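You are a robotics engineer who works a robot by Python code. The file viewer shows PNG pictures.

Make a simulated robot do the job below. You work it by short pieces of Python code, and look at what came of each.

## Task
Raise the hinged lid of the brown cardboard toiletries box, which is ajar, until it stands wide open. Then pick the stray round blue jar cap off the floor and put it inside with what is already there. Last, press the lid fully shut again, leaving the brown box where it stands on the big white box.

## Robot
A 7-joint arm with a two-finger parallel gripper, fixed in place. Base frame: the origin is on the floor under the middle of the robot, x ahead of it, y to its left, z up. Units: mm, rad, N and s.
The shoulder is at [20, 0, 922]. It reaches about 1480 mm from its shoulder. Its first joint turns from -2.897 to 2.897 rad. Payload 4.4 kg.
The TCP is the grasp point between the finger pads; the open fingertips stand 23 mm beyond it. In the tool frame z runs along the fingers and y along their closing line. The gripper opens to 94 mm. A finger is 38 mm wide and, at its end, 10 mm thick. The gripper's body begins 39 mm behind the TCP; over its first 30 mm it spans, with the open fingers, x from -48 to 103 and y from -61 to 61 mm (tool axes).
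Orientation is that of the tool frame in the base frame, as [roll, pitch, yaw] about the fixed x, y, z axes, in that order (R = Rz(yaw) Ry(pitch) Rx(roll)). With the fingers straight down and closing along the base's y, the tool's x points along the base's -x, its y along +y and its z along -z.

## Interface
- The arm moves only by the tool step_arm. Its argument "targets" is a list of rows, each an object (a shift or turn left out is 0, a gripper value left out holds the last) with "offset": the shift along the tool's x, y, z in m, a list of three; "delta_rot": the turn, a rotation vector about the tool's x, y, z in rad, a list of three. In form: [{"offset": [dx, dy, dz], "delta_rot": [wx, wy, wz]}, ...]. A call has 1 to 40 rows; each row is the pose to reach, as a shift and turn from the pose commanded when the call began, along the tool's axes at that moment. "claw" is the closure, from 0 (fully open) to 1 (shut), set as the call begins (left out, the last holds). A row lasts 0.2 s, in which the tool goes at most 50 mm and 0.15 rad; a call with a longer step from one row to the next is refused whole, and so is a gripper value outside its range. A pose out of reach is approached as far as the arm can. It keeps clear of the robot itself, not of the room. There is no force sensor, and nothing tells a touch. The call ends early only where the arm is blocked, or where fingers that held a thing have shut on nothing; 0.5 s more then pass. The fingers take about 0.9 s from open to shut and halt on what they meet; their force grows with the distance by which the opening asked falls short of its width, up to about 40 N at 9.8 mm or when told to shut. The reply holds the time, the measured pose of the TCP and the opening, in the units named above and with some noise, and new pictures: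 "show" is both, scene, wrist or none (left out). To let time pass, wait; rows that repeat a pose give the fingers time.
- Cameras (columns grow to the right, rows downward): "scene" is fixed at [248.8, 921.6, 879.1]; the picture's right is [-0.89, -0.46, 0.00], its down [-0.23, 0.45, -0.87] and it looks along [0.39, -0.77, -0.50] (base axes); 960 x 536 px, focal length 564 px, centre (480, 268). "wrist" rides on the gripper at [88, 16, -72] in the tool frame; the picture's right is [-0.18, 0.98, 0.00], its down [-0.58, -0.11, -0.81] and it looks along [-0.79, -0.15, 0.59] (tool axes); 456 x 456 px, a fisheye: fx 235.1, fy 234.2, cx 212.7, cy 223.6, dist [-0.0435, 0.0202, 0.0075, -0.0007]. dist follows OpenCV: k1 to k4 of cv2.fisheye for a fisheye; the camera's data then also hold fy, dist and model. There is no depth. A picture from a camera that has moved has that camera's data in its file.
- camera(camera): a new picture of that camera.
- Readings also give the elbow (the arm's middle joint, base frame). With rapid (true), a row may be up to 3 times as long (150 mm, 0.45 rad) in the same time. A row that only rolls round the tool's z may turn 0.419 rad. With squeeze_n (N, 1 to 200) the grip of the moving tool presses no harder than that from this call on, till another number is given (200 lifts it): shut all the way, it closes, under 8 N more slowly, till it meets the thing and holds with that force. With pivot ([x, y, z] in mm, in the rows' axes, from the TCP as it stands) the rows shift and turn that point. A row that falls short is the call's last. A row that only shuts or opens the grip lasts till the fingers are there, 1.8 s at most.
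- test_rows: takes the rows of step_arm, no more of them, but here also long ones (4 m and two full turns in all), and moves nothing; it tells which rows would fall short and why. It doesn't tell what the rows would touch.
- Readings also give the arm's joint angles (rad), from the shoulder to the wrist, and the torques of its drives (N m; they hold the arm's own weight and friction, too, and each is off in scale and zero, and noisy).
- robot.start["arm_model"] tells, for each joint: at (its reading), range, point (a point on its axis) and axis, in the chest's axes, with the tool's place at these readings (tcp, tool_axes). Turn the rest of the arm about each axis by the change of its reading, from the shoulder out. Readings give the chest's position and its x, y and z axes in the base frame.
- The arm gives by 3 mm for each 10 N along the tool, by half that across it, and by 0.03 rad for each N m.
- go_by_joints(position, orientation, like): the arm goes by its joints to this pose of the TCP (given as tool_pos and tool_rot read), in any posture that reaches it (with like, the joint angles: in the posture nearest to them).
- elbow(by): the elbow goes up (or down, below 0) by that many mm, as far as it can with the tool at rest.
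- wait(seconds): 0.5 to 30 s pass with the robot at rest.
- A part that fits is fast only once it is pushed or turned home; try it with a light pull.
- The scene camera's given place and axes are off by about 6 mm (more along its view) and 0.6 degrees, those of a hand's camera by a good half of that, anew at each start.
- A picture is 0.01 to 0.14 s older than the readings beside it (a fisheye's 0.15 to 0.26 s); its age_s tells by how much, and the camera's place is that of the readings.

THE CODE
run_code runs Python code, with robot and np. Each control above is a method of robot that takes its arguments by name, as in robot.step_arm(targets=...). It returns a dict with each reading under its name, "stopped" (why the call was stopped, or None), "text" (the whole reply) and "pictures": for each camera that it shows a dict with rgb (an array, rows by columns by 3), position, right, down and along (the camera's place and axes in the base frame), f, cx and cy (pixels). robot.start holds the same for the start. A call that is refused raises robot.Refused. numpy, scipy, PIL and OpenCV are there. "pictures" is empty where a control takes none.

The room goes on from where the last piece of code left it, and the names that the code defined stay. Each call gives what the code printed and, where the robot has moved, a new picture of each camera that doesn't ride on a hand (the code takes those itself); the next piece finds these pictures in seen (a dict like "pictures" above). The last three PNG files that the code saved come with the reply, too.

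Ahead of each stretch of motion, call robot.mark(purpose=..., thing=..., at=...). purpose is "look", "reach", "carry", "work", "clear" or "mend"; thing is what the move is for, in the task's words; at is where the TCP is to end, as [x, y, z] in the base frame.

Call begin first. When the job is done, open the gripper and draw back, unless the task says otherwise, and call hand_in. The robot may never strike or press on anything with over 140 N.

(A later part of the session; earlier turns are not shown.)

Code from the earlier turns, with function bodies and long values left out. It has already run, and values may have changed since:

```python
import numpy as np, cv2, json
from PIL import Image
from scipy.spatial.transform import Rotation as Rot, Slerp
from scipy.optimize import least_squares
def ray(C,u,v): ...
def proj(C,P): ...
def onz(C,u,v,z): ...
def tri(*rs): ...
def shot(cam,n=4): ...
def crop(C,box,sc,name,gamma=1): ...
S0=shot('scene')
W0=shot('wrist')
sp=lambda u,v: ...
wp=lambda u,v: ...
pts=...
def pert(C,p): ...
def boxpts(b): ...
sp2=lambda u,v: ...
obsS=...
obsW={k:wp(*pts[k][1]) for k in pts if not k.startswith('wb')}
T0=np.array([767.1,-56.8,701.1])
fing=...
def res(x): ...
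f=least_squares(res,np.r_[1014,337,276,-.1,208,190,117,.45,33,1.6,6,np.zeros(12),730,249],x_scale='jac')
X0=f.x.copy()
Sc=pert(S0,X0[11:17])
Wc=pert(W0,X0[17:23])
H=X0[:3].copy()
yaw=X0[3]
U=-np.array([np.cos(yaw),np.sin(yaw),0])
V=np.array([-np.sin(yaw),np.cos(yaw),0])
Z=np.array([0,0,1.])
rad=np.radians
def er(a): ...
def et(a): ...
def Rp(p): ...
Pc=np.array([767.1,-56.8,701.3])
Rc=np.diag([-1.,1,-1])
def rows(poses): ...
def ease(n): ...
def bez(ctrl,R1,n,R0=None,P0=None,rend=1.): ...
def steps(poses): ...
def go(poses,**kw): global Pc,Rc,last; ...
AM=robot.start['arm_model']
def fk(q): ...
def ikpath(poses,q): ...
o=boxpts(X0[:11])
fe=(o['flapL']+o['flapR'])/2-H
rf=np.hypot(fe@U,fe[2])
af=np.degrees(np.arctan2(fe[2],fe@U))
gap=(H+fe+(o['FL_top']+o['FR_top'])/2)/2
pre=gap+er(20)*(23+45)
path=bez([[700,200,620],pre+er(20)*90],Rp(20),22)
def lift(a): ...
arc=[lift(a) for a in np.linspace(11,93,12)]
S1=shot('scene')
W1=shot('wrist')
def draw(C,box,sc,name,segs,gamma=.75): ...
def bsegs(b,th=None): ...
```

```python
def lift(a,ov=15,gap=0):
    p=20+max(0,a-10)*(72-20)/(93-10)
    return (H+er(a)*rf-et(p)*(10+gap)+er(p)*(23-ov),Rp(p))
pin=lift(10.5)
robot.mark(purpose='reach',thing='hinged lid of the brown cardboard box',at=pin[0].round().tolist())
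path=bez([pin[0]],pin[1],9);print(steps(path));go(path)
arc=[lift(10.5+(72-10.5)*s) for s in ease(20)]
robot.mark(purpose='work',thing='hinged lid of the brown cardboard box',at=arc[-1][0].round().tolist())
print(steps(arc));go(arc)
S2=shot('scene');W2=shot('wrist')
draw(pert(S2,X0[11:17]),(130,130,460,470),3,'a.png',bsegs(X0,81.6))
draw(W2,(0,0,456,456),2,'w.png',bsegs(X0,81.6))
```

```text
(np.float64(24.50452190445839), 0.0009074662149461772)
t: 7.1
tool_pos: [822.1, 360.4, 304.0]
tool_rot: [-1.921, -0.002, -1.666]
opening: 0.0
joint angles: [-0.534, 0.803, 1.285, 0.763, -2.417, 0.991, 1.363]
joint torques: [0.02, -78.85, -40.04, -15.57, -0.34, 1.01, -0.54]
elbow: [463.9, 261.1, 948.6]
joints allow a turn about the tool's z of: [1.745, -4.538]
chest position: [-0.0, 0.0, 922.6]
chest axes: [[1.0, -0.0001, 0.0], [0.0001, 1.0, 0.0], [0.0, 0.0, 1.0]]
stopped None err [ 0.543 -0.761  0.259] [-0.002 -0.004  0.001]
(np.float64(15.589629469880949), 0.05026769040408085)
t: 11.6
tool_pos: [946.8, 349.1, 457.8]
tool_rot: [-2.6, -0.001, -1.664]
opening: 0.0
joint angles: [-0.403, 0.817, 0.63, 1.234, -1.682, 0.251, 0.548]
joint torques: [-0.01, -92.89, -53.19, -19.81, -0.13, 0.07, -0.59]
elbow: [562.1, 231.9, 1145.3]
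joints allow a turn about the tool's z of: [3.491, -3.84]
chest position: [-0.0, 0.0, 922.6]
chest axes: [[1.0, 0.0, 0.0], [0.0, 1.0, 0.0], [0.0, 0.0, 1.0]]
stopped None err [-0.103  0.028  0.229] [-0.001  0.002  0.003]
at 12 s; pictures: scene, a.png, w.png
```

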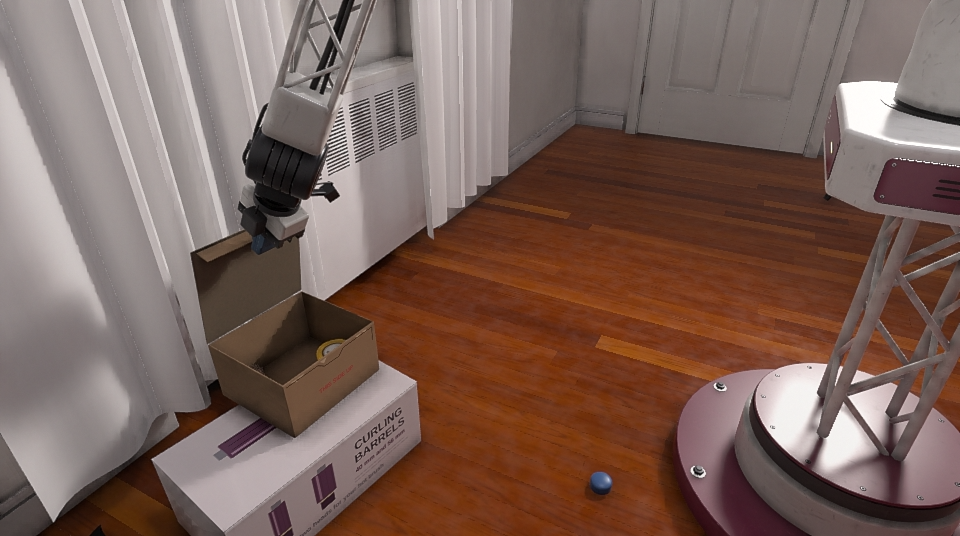

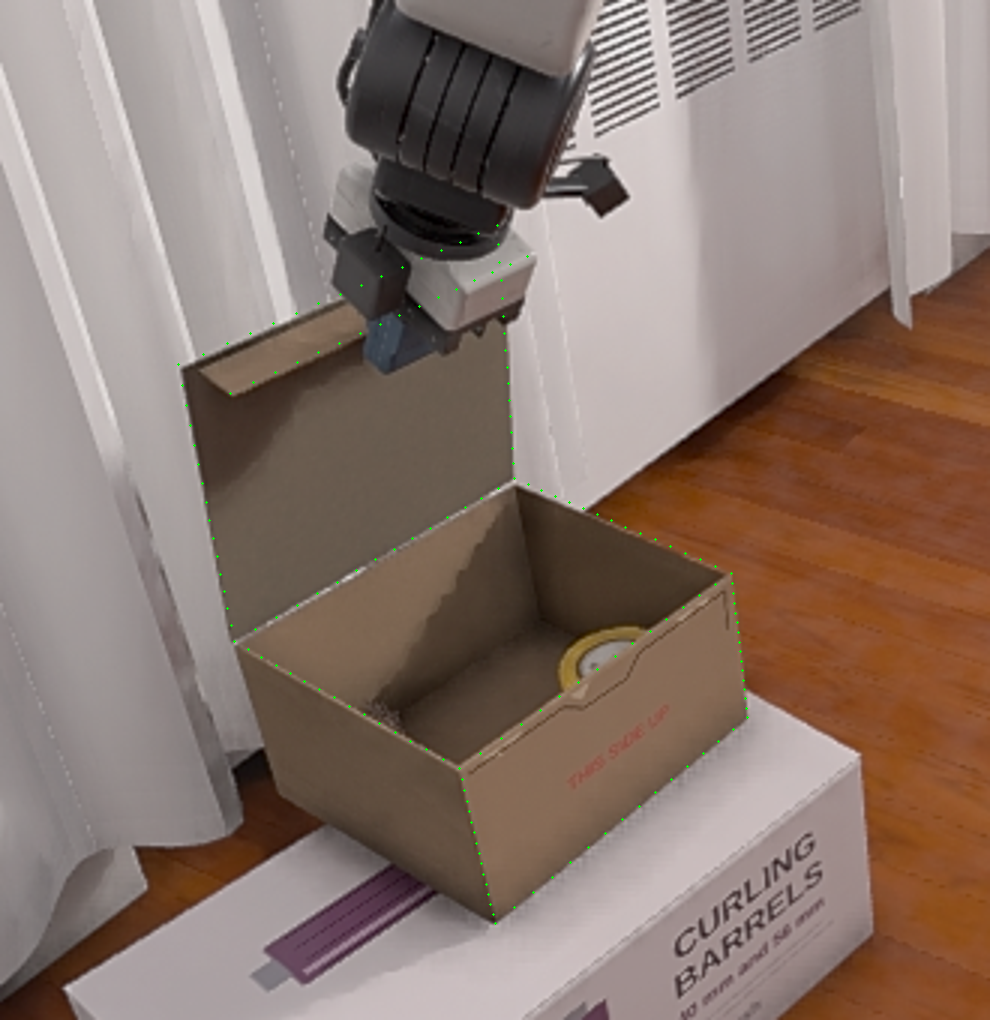

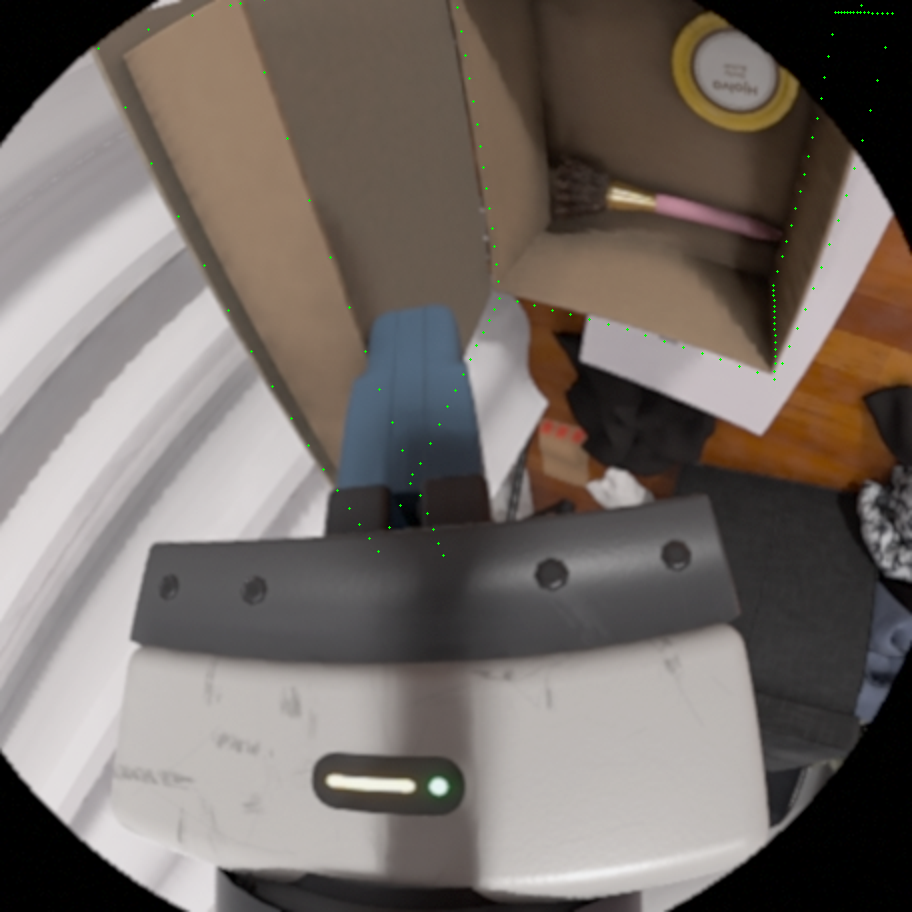

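```python
for uv in [(210,400),(205,409),(195,412),(180,412),(165,412),(178,427),(218,379),(208,385),(150,425),(140,450),(100,480)]:
    print(uv,onz(Sc,*uv,118).round())
for uv in [(620,246),(570,265),(675,266),(710,270),(660,278),(693,280)]: print(uv,onz(Wc,uv[0]/2,uv[1]/2,118).round())
for uv in [(520,300),(528,325),(528,360),(548,402)]: print(uv,onz(W2,uv[0]/2,uv[1]/2,118).round())
folds=[onz(Sc,210,400,118),onz(Wc,310,123,118),onz(Wc,675/2,133,118)]
sg=[(p,p+[0,0,600]) for p in folds]
draw(Sc,(60,0,400,440),3,'a.png',sg,1.3)
draw(W1,(0,0,300,300),3,'b.png',sg,2)
draw(Wc,(256,60,456,360),4,'w.png',sg,1.5)
```

```text
(210, 400) [1082.  442.  118.]
(205, 409) [1071.  463.  118.]
(195, 412) [1081.  477.  118.]
(180, 412) [1106.  490.  118.]
(165, 412) [1131.  503.  118.]
(178, 427) [1076.  517.  118.]
(218, 379) [1118.  393.  118.]
(208, 385) [1121.  415.  118.]
(150, 425) [1126.  538.  118.]
(140, 450) [1088.  584.  118.]
(100, 480) [1088.  654.  118.]
(620, 246) [1068.  209.  118.]
(570, 265) [1101.  123.  118.]
(675, 266) [1112.  318.  118.]
(710, 270) [1122.  394.  118.]
(660, 278) [1138.  292.  118.]
(693, 280) [1144.  361.  118.]
(520, 300) [1096.  567.  118.]
(528, 325) [1091.  603.  118.]
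(528, 360) [1098.  660.  118.]
(548, 402) [1077.  731.  118.]
at 12 s; pictures: a.png, b.png, w.png
```

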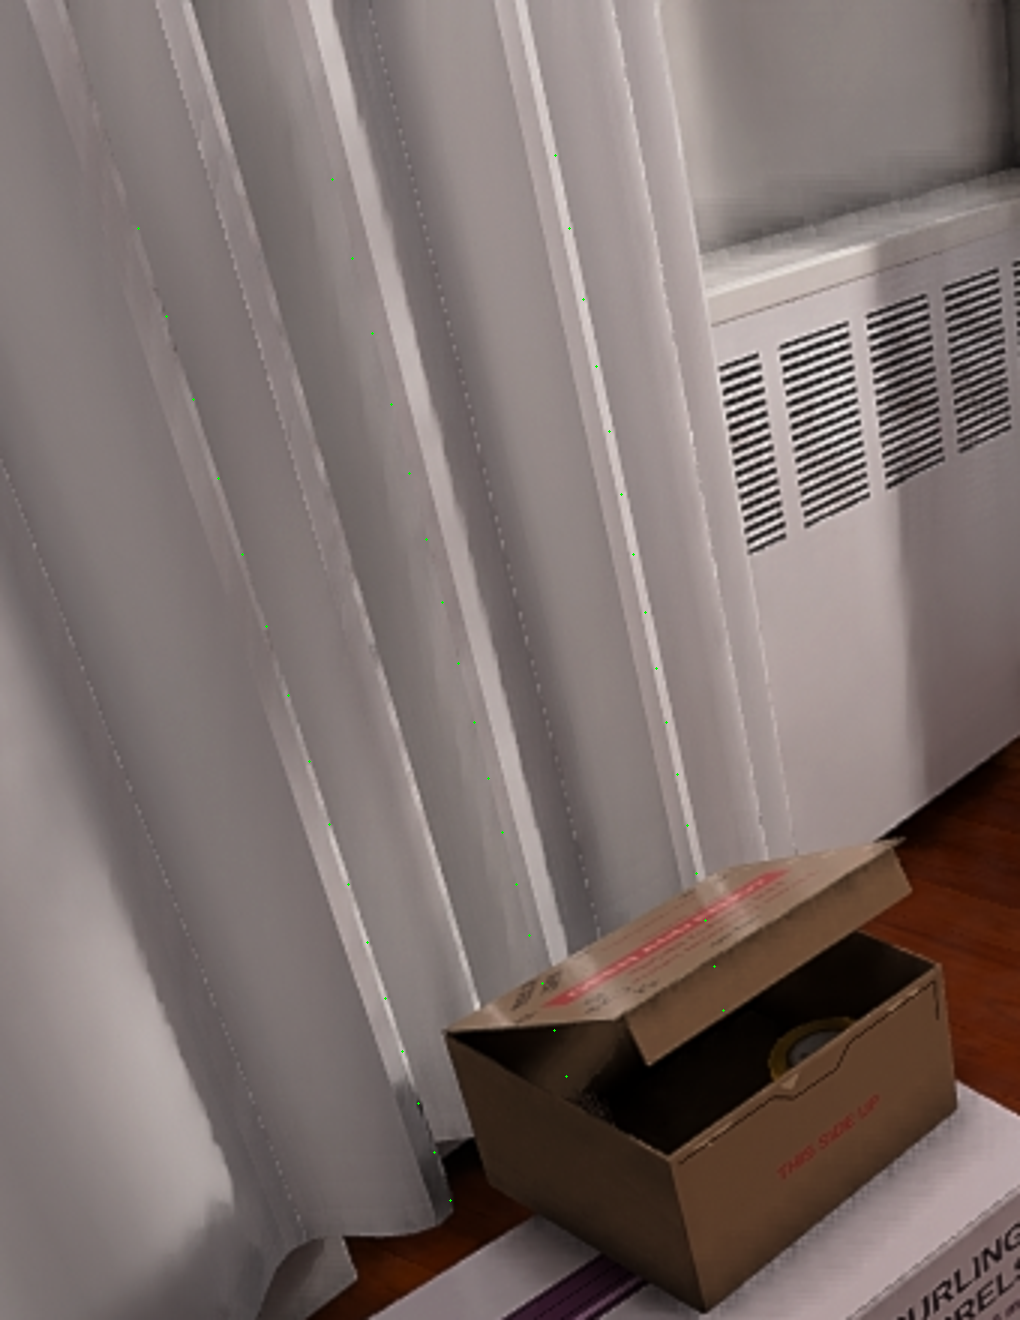

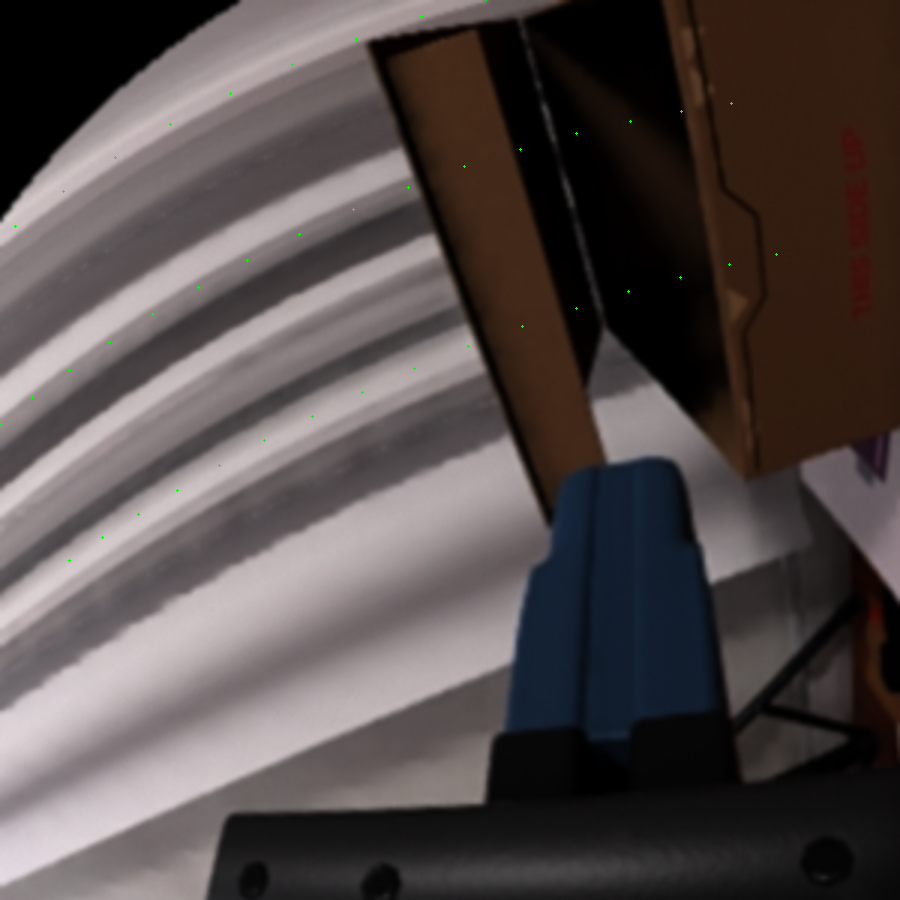

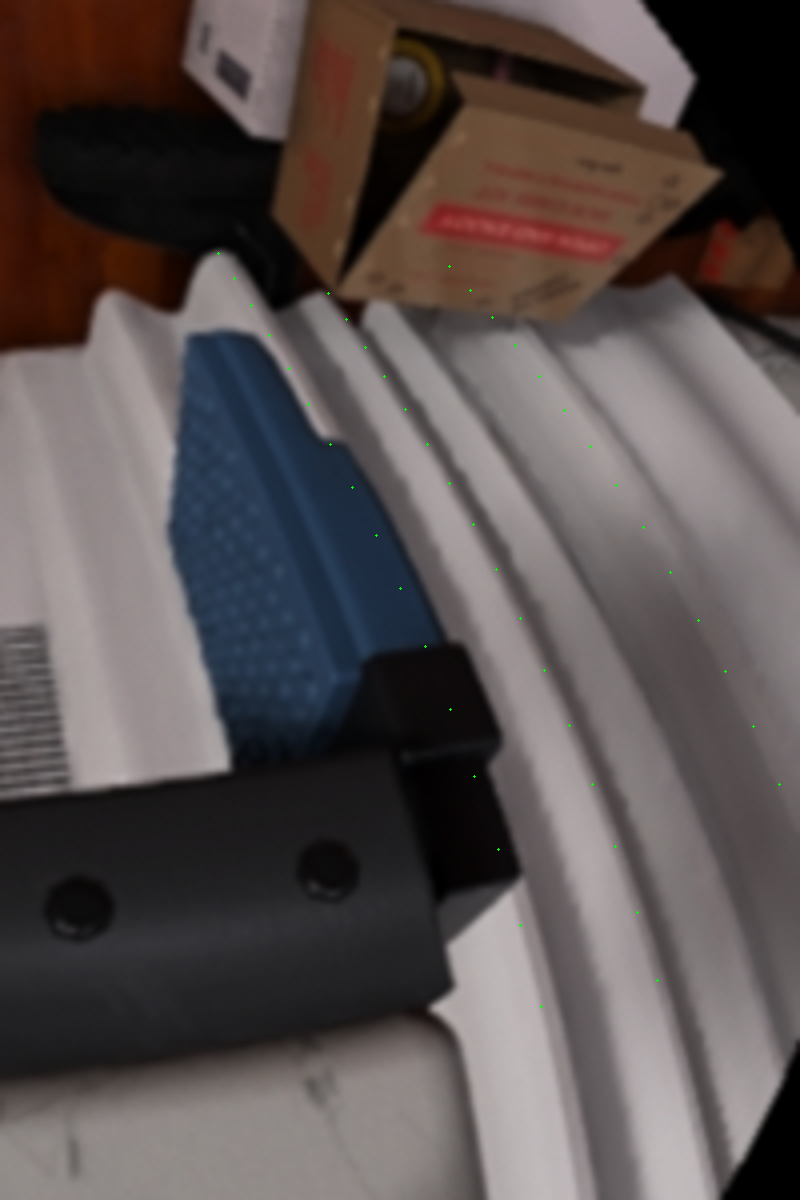

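```python
arc=[lift(72+(92.5-72)*s) for s in ease(10)]
robot.mark(purpose='work',thing='hinged lid of the brown cardboard box',at=arc[-1][0].round().tolist())
print(steps(arc));go(arc)
S3=shot('scene');W3=shot('wrist')
draw(pert(S3,X0[11:17]),(130,130,460,470),3,'a.png',bsegs(X0,102.1))
draw(W3,(0,0,456,456),2,'w.png',bsegs(X0,102.1))
```

```text
(np.float64(10.192606262938515), 0.033175554870920713)
t: 14.0
tool_pos: [1013.2, 343.7, 469.0]
tool_rot: [-2.823, 0.001, -1.666]
opening: 0.0
joint angles: [-0.354, 1.166, -0.016, 1.454, -0.511, 0.281, -0.646]
joint torques: [1.82, -101.51, -52.47, -21.34, -0.32, -0.42, -0.47]
elbow: [618.4, 222.2, 1149.8]
joints allow a turn about the tool's z of: [3.665, -2.269]
chest position: [-0.0, 0.0, 922.6]
chest axes: [[1.0, 0.0, 0.0], [0.0, 1.0, 0.0], [0.0, 0.0, 1.0]]
stopped None err [-0.844  1.103 -0.437] [0.001 0.001 0.001]
at 14 s; pictures: scene, a.png, w.png
```

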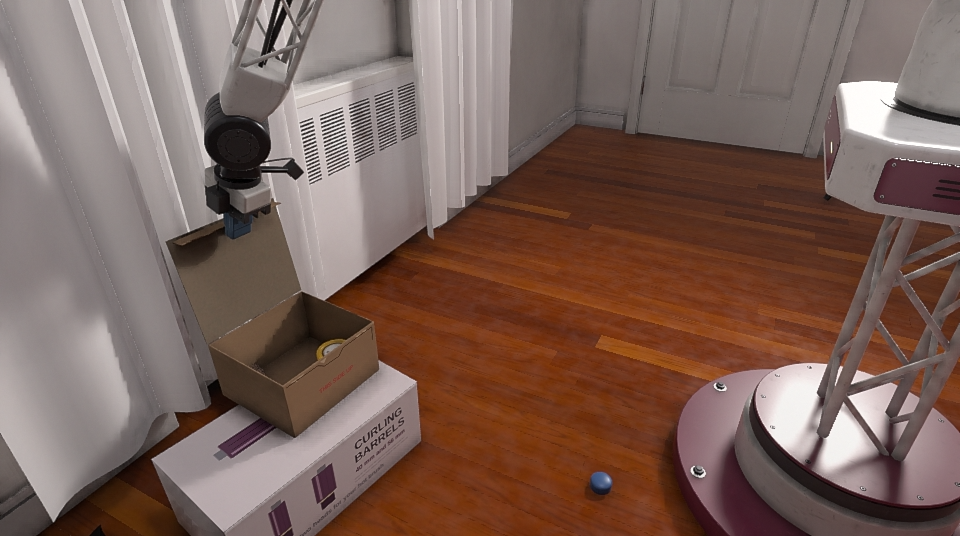

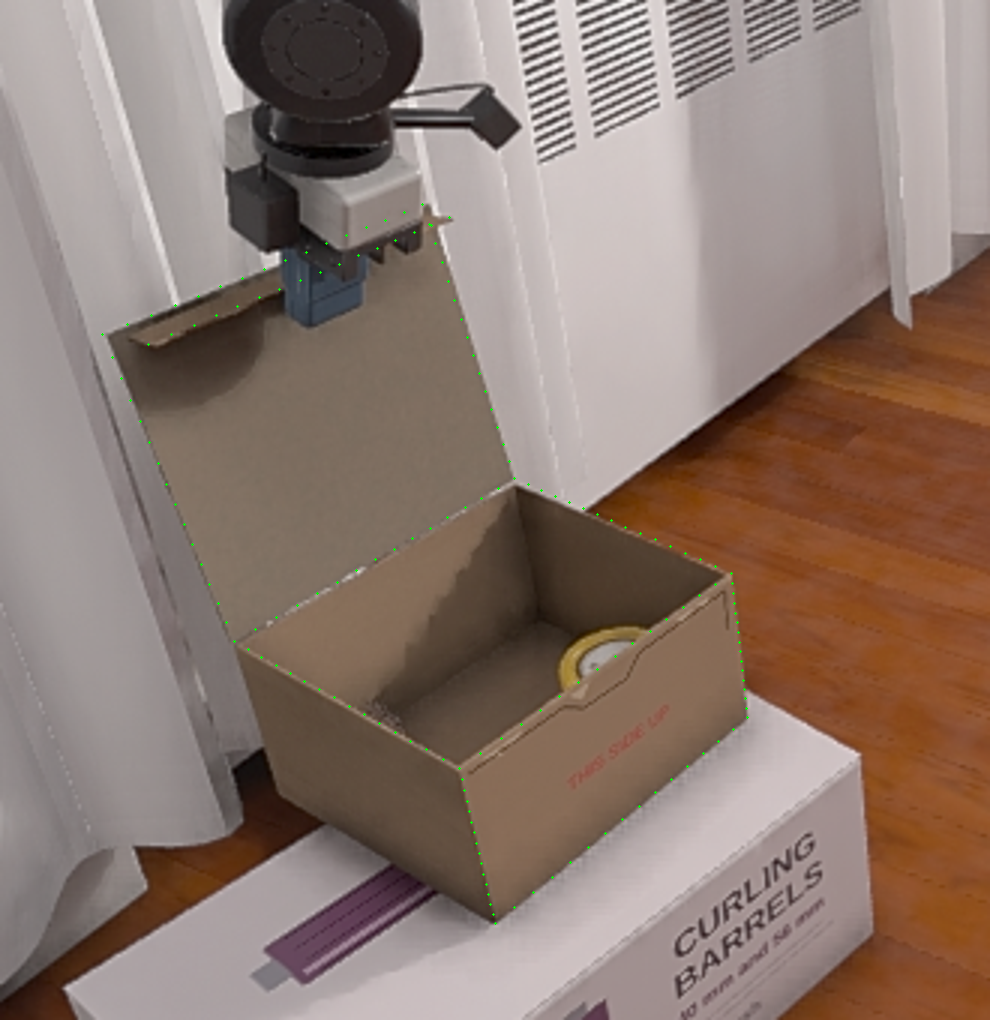

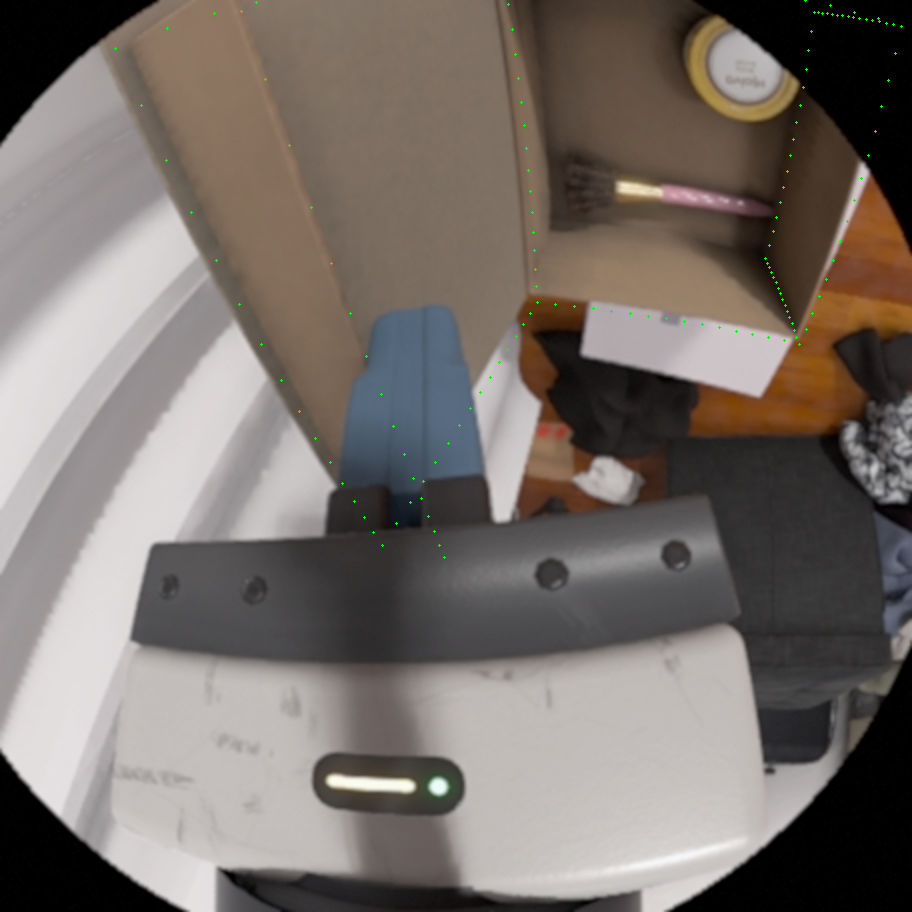

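```python
def bx(P): d=np.array(P)-H;return np.array([d@U,d@V,P[2]]).round(1)
j=tri(ray(W2,735/2,70/2),ray(W3,746/2,66/2),ray(Wc,*wp(465,497)),ray(Sc,130+607/3,130+663/3));print('jar',j,bx(j[0]))
for uv in [(673,60),(745,131)]:print(bx(onz(W2,uv[0]/2,uv[1]/2,j[0][2]-3)))
for uv in [(565,185),(585,158),(590,212),(660,192),(770,210)]:print('brush',bx(onz(W3,uv[0]/2,uv[1]/2,173)))
for uv in [(521,125),(500,149),(487,85),(470,122),(400,125)]:
    o_,d=ray(Sc,130+uv[0]/3,130+uv[1]/3);o_=Rc.T@(o_-Pc);d=Rc.T@d
    print([ (o_+d*(y-o_[1])/d[1]).round() for y in (5,16,30)])
# cap size
cp=lambda u,v:(570+u/15,455+v/15)
for h in (14,17,20):
    print(h,[onz(Sc,*cp(*uv),h).round(1) for uv in [(305,365),(635,410),(445,245),(490,520)]],onz(Sc,*cp(485,600),0).round(1))
print('base plate',[np.hypot(*onz(Sc,*uv,15)[:2]).round() for uv in [(677,440),(690,500),(700,392)]])
print(tri(ray(Sc,130+497/3,130+118/3),ray(Sc,130+497/3,130+118/3+.01)) if 0 else proj(Sc,Pc+Rc@[88,16,-72])*3-390)
cap=np.array([375,192,0.])
Rg=Rp(90)
hov=cap+[0,0,120]
path=bez([Pc+U*200+Z*20,cap+[60,25,470],hov],Rg,26);print(steps(path))
full=path+[(cap+[0,0,z],Rg) for z in (90,60,26)]
print(ikpath(full,last['joint angles'])[::2]);print(robot.test_rows(targets=rows(full))['text'])
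```

```text
jar (array([879.9, 299.9, 212.3]), [2.6, 4.5, 4.7, 5.8]) [133.2 -55.4 212.3]
[ 97.7 -57.2 209.3]
[142.8 -22.1 209.3]
brush [ 11.9  58.  173. ]
brush [ 28.3  32.8 173. ]
brush [ 31.9  81.2 173. ]
brush [ 87.9  55.4 173. ]
brush [180.8  52.9 173. ]
[array([136.,   5., -55.]), array([125.,  16., -65.]), array([111.,  30., -78.])]
[array([121.,   5., -43.]), array([110.,  16., -53.]), array([ 97.,  30., -67.])]
[array([108.,   5., -92.]), array([  97.,   16., -102.]), array([  84.,   30., -114.])]
[array([ 97.,   5., -71.]), array([ 86.,  16., -81.]), array([ 73.,  30., -93.])]
[array([ 47.,   5., -86.]), array([ 38.,  16., -96.]), array([  25.,   30., -108.])]
14 [array([395. , 195.9,  14. ]), array([356.7, 183.5,  14. ]), array([385. , 170.1,  14. ]), array([367.9, 207.5,  14. ])] [366.9 207.6   0. ]
17 [array([394.5, 198.4,  17. ]), array([356.4, 186.1,  17. ]), array([384.5, 172.6,  17. ]), array([367.5, 210. ,  17. ])] [366.9 207.6   0. ]
20 [array([394. , 200.9,  20. ]), array([356. , 188.6,  20. ]), array([384.1, 175.2,  20. ]), array([367.1, 212.4,  20. ])] [366.9 207.6   0. ]
base plate [np.float64(271.0), np.float64(273.0), np.float64(289.0)]
[471.514 134.124]
(np.float64(48.5022598438141), 0.01840362315388835)
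[[-0.356  1.164 -0.015  1.458 -0.514  0.282 -0.642]
 [-0.364  1.141 -0.003  1.493 -0.531  0.268 -0.615]
 [-0.377  1.096  0.023  1.561 -0.574  0.241 -0.554]
 [-0.393  1.03   0.074  1.648 -0.668  0.198 -0.437]
 [-0.412  0.918  0.22   1.704 -0.859  0.147 -0.221]
 [-0.431  0.711  0.566  1.639 -1.059  0.113  0.004]
 [-0.449  0.503  0.936  1.53  -1.161  0.09   0.128]
 [-0.466  0.341  1.258  1.413 -1.209  0.07   0.197]
 [-0.481  0.248  1.525  1.277 -1.232  0.051  0.236]
 [-0.491  0.289  1.658  1.165 -1.944  0.036  0.96 ]
 [-0.497  0.441  1.658  1.096 -2.862  0.08   1.886]
 [-0.505  0.573  1.658  1.001 -2.862  0.097  1.894]
 [-0.507  0.652  1.658  0.934 -2.862  0.098  1.896]
 [-0.507  0.734  1.658  0.851 -2.862  0.096  1.896]
 [-0.506  0.887  1.658  0.683 -2.862  0.082  1.894]]
every row is in reach
at 14 s; pictures: scene
```

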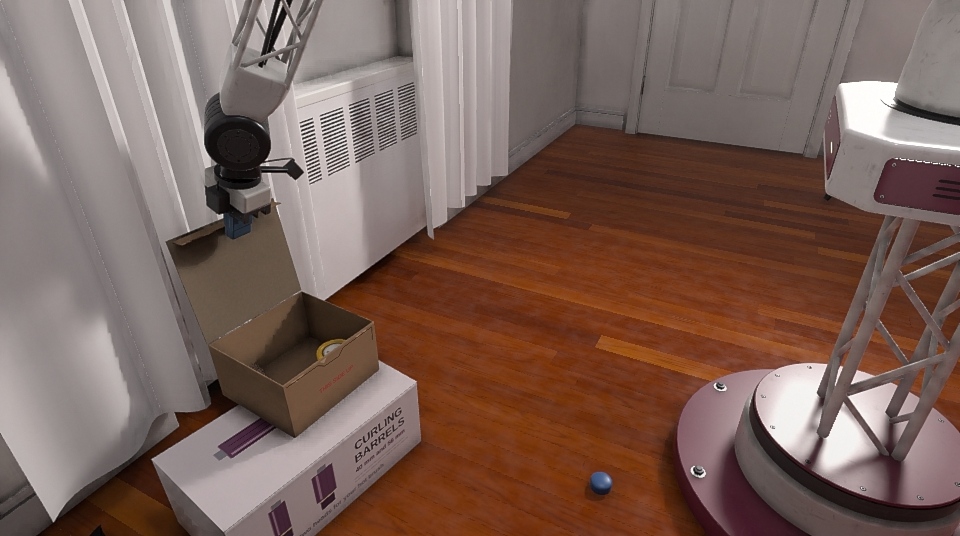

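```python
p1=Pc+U*90
robot.mark(purpose='clear',thing='hinged lid of the brown cardboard box',at=p1.round().tolist())
path=bez([p1],Rp(82),6);print(steps(path));go(path)
cap=np.array([375,191,0.]);hov=cap+[0,0,85]
robot.mark(purpose='reach',thing='round blue jar cap',at=hov.tolist())
path=bez([Pc+U*200,cap+[10,5,380],hov],Rg,25,rend=.15);print(steps(path))
t=robot.test_rows(targets=rows(path))['text'];print(t)
if 'every row' in t: go(path,claw=.25)
S4=shot('scene');W4=shot('wrist')
def circ(c,r,n=12):
    p=[np.array(c)+[r*np.cos(a),r*np.sin(a),0] for a in np.linspace(0,2*np.pi,n+1)];return list(zip(p,p[1:]))
draw(pert(S4,X0[11:17]),(130,130,460,470),3,'a.png',bsegs(X0,102.1))
draw(W4,(100,60,320,280),4,'w.png',circ(cap+[0,0,16],20)+circ(cap,20))
```

```text
(np.float64(21.66666666666663), 0.04333338669387087)
t: 15.5
tool_pos: [925.3, 351.2, 469.5]
tool_rot: [-3.0, 0.003, -1.665]
opening: 0.0
joint angles: [-0.382, 1.1, 0.012, 1.567, -0.188, 0.339, -0.922]
joint torques: [-0.44, -96.64, -49.82, -19.11, -0.61, -0.52, 0.17]
elbow: [602.2, 232.6, 1180.4]
joints allow a turn about the tool's z of: [3.84, -2.094]
chest position: [-0.0, 0.0, 922.6]
chest axes: [[1.0, 0.0, 0.0], [0.0, 1.0, 0.0], [0.0, 0.0, 1.0]]
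stopped None err [ 0.841 -0.037  0.063] [ 0.003 -0.002  0.002]
(np.float64(47.751252587080835), 0.03830602100163767)
every row is in reach
t: 20.8
tool_pos: [373.7, 190.1, 85.1]
tool_rot: [-3.14, 0.003, -1.667]
opening: 70.8
joint angles: [-0.496, 1.433, 0.393, 1.803, -0.002, -0.489, -0.979]
joint torques: [-0.32, -67.7, -22.02, 10.32, -0.09, -0.39, -0.5]
elbow: [592.5, 308.9, 837.4]
joints allow a turn about the tool's z of: [3.84, -1.92]
chest position: [-0.0, 0.0, 922.6]
chest axes: [[1.0, 0.0, 0.0], [0.0, 1.0, 0.0], [0.0, 0.0, 1.0]]
stopped None err [-1.3 -0.9  0.1] [ 0.003 -0.002 -0.   ]
at 21 s; pictures: scene, a.png, w.png
```

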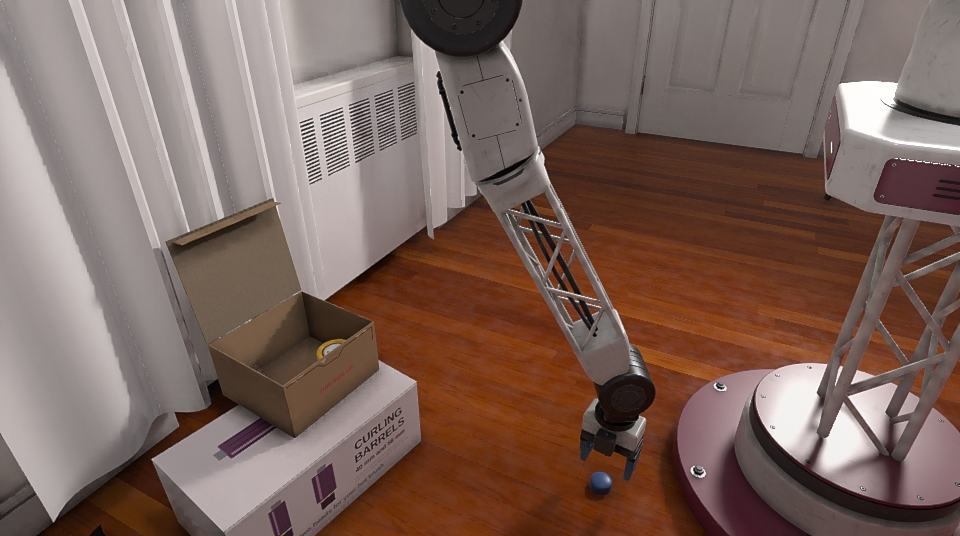

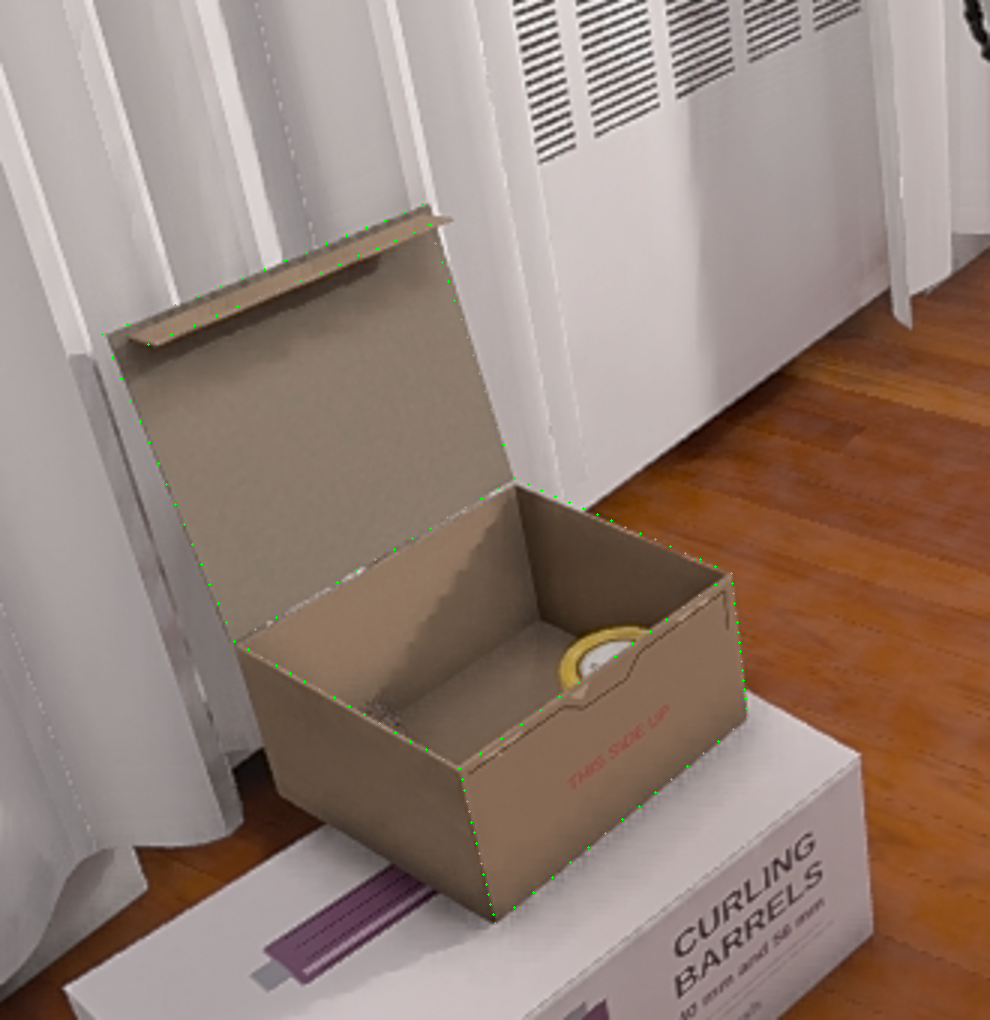

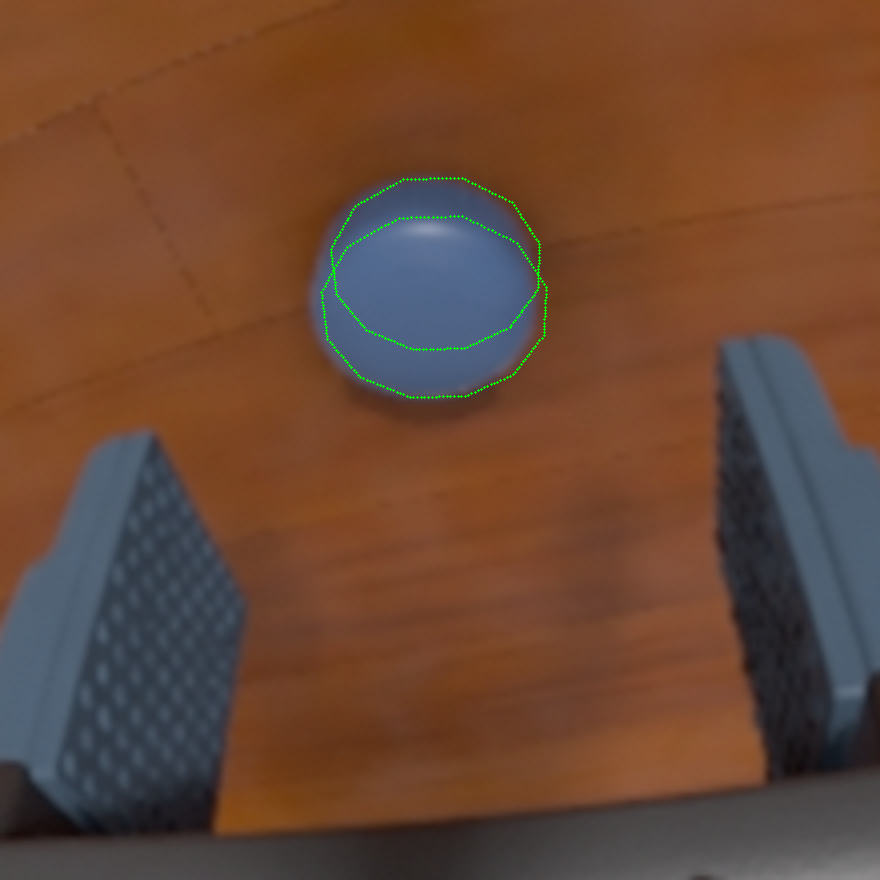

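```python
Pm=np.array(last['tool_pos'])
for t in ([19,-35.4,23],[19,35.4,23],[-19,-35.4,23]):print((proj(W4,Pm+Rc@t)+.5-[100,60])*4)
g=np.array([376,191,26.5])
robot.mark(purpose='reach',thing='round blue jar cap',at=g.tolist())
path=bez([g],Rg,6);print(robot.test_rows(targets=rows(path))['text']);go(path)
go([(Pc,Rc)],claw=1,squeeze_n=20)
W5=shot('wrist',2);crop(W5,(100,60,320,280),4,'w.png',.75)
```

```text
[148.918 426.302]
[691.497 342.57 ]
[243.665 601.728]
every row is in reach
t: 22.2
tool_pos: [375.5, 190.2, 26.4]
tool_rot: [-3.14, 0.003, -1.667]
opening: 70.8
joint angles: [-0.49, 1.517, 0.391, 1.7, -0.002, -0.469, -0.984]
joint torques: [0.21, -70.24, -20.65, 8.66, -0.19, -0.34, -0.35]
elbow: [586.1, 300.0, 783.7]
joints allow a turn about the tool's z of: [3.84, -1.92]
chest position: [-0.0, 0.0, 922.6]
chest axes: [[1.0, 0.0, 0.0], [0.0, 1.0, 0.0], [0.0, 0.0, 1.0]]
stopped None err [-0.5 -0.8 -0.1] [ 0.003 -0.002 -0.   ]
t: 24.2
tool_pos: [375.1, 190.0, 26.7]
tool_rot: [-3.14, 0.003, -1.667]
opening: 37.6
joint angles: [-0.49, 1.517, 0.391, 1.702, -0.002, -0.471, -0.984]
joint torques: [1.5, -67.93, -19.63, 8.88, -0.19, -0.15, -0.3]
elbow: [586.1, 300.0, 783.7]
joints allow a turn about the tool's z of: [3.84, -1.92]
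chest position: [-0.0, 0.0, 922.6]
chest axes: [[1.0, 0.0, 0.0], [0.0, 1.0, 0.0], [0.0, 0.0, 1.0]]
stopped None err [-0.9 -1.   0.2] [ 0.003 -0.002 -0.   ]
at 24 s; pictures: scene, w.png
```

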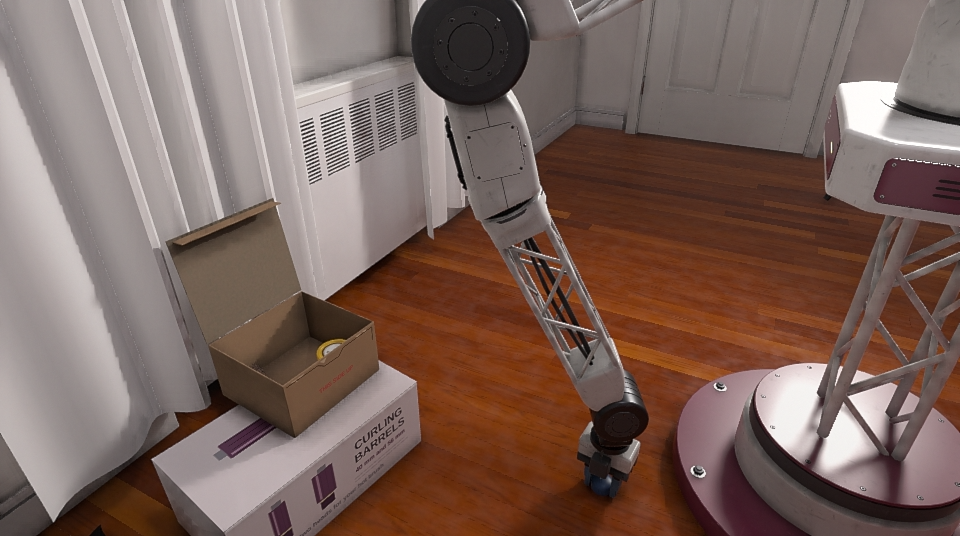

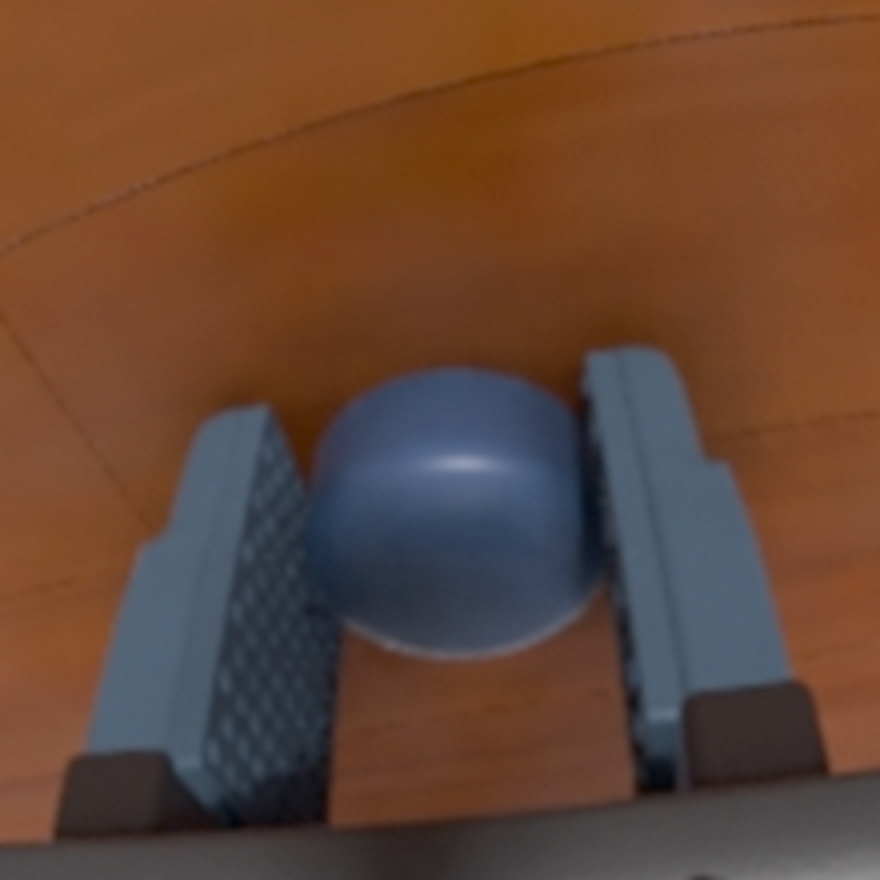

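```python
def B(u,v,z): p=H+U*u+V*v;p[2]=z;return p
top=B(103,23,305)
path=bez([Pc+[0,0,330],B(330,0,480),B(103,23,470),top],Rg,28)
print(steps(path));print(np.array([bx(p) for p,_ in path])[10:])
t=robot.test_rows(targets=rows(path+[(B(103,23,189),Rg)]))['text'];print(t)
ok=all(p[2]>345 for p,_ in path if 135<bx(p)[0]<300)
if 'every row' in t and ok and steps(path)[0]<50:
    robot.mark(purpose='carry',thing='round blue jar cap',at=top.round().tolist())
    go(path)
    S6=shot('scene');W6=shot('wrist')
    draw(pert(S6,X0[11:17]),(170,170,410,440),4,'a.png',bsegs(X0,102.1))
    draw(W6,(0,0,456,300),3,'w.png',bsegs(X0,102.1)+circ(B(103,23,162),20))
```

```text
(np.float64(51.34441676638209), 1.8492792536198732e-32)
[[ 473.  -119.8  343.3]
 [ 434.1  -99.2  369.6]
 [ 393.   -78.7  391.1]
 [ 351.   -59.1  407.3]
 [ 309.7  -41.1  418.2]
 [ 270.2  -25.3  423.7]
 [ 233.8  -11.9  424.1]
 [ 201.5   -1.1  419.8]
 [ 173.8    7.2  411.5]
 [ 151.2   13.3  399.8]
 [ 133.7   17.4  385.7]
 [ 120.9   20.1  370.1]
 [ 112.3   21.7  354.1]
 [ 107.1   22.5  338.7]
 [ 104.4   22.8  325.2]
 [ 103.3   23.   314.4]
 [ 103.    23.   307.5]
 [ 103.    23.   305. ]]
every row is in reach
at 24 s; pictures: scene
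```

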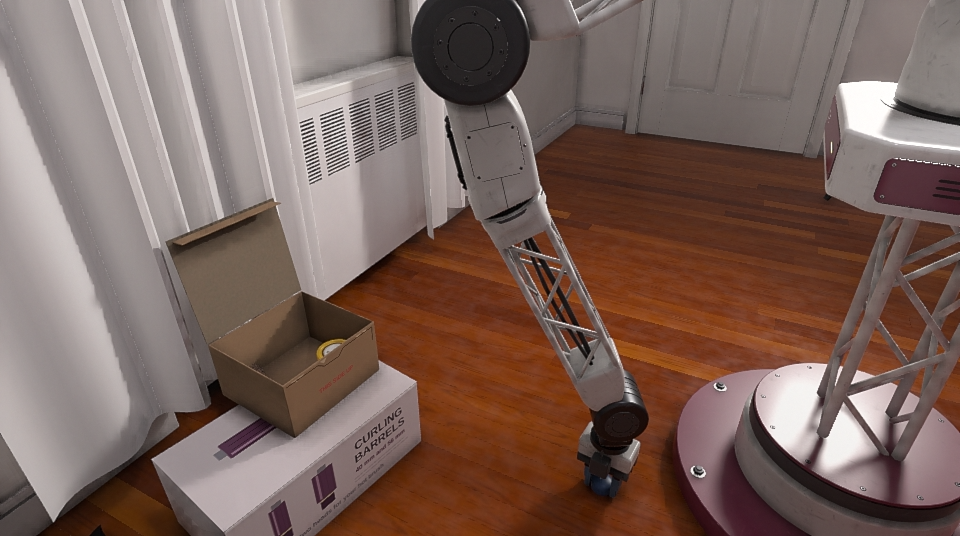

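```python
top=B(103,23,262)
path=bez([Pc+[0,0,300],B(330,0,460),B(103,23,450),top],Rg,30)
print(steps(path));print(np.array([bx(p) for p,_ in path])[12:24])
t=robot.test_rows(targets=rows(path+[(B(103,23,189),Rg)]))['text'];print(t)
ok=all(p[2]>335 for p,_ in path if 135<bx(p)[0]<300)
if 'every row' in t and ok and steps(path)[0]<50:
    robot.mark(purpose='carry',thing='round blue jar cap',at=B(103,23,190).round().tolist())
    go(path)
    S6=shot('scene');W6=shot('wrist')
    draw(pert(S6,X0[11:17]),(170,170,410,440),4,'a.png',bsegs(X0,102.1))
    draw(W6,(0,0,456,300),3,'w.png',bsegs(X0,102.1)+circ(B(103,23,162),20))
```

```text
(np.float64(47.50438021338177), 1.3606898380269655e-32)
[[428.7 -96.5 351.3]
 [390.2 -77.4 370.3]
 [351.  -59.1 384.7]
 [312.4 -42.3 394.3]
 [275.3 -27.3 399.2]
 [240.8 -14.4 399.5]
 [209.7  -3.7 395.4]
 [182.5   4.7 387.3]
 [159.7  11.1 375.9]
 [141.3  15.7 361.7]
 [127.2  18.8 345.7]
 [117.   20.8 328.8]]
every row is in reach
t: 30.7
tool_pos: [918.2, 374.5, 262.0]
tool_rot: [-3.14, 0.003, -1.667]
opening: 37.6
joint angles: [-0.394, 1.354, 0.094, 1.271, 0.002, 0.421, -1.082]
joint torques: [0.39, -102.45, -49.15, -16.92, -0.05, -0.3, -0.42]
elbow: [638.8, 258.2, 989.6]
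joints allow a turn about the tool's z of: [4.014, -1.92]
chest position: [-0.0, 0.0, 922.6]
chest axes: [[1.0, 0.0, 0.0], [0.0, 1.0, 0.0], [0.0, 0.0, 1.0]]
stopped None err [ 0.741 -0.519  0.   ] [ 0.003 -0.002 -0.   ]
at 31 s; pictures: scene, a.png, w.png
```

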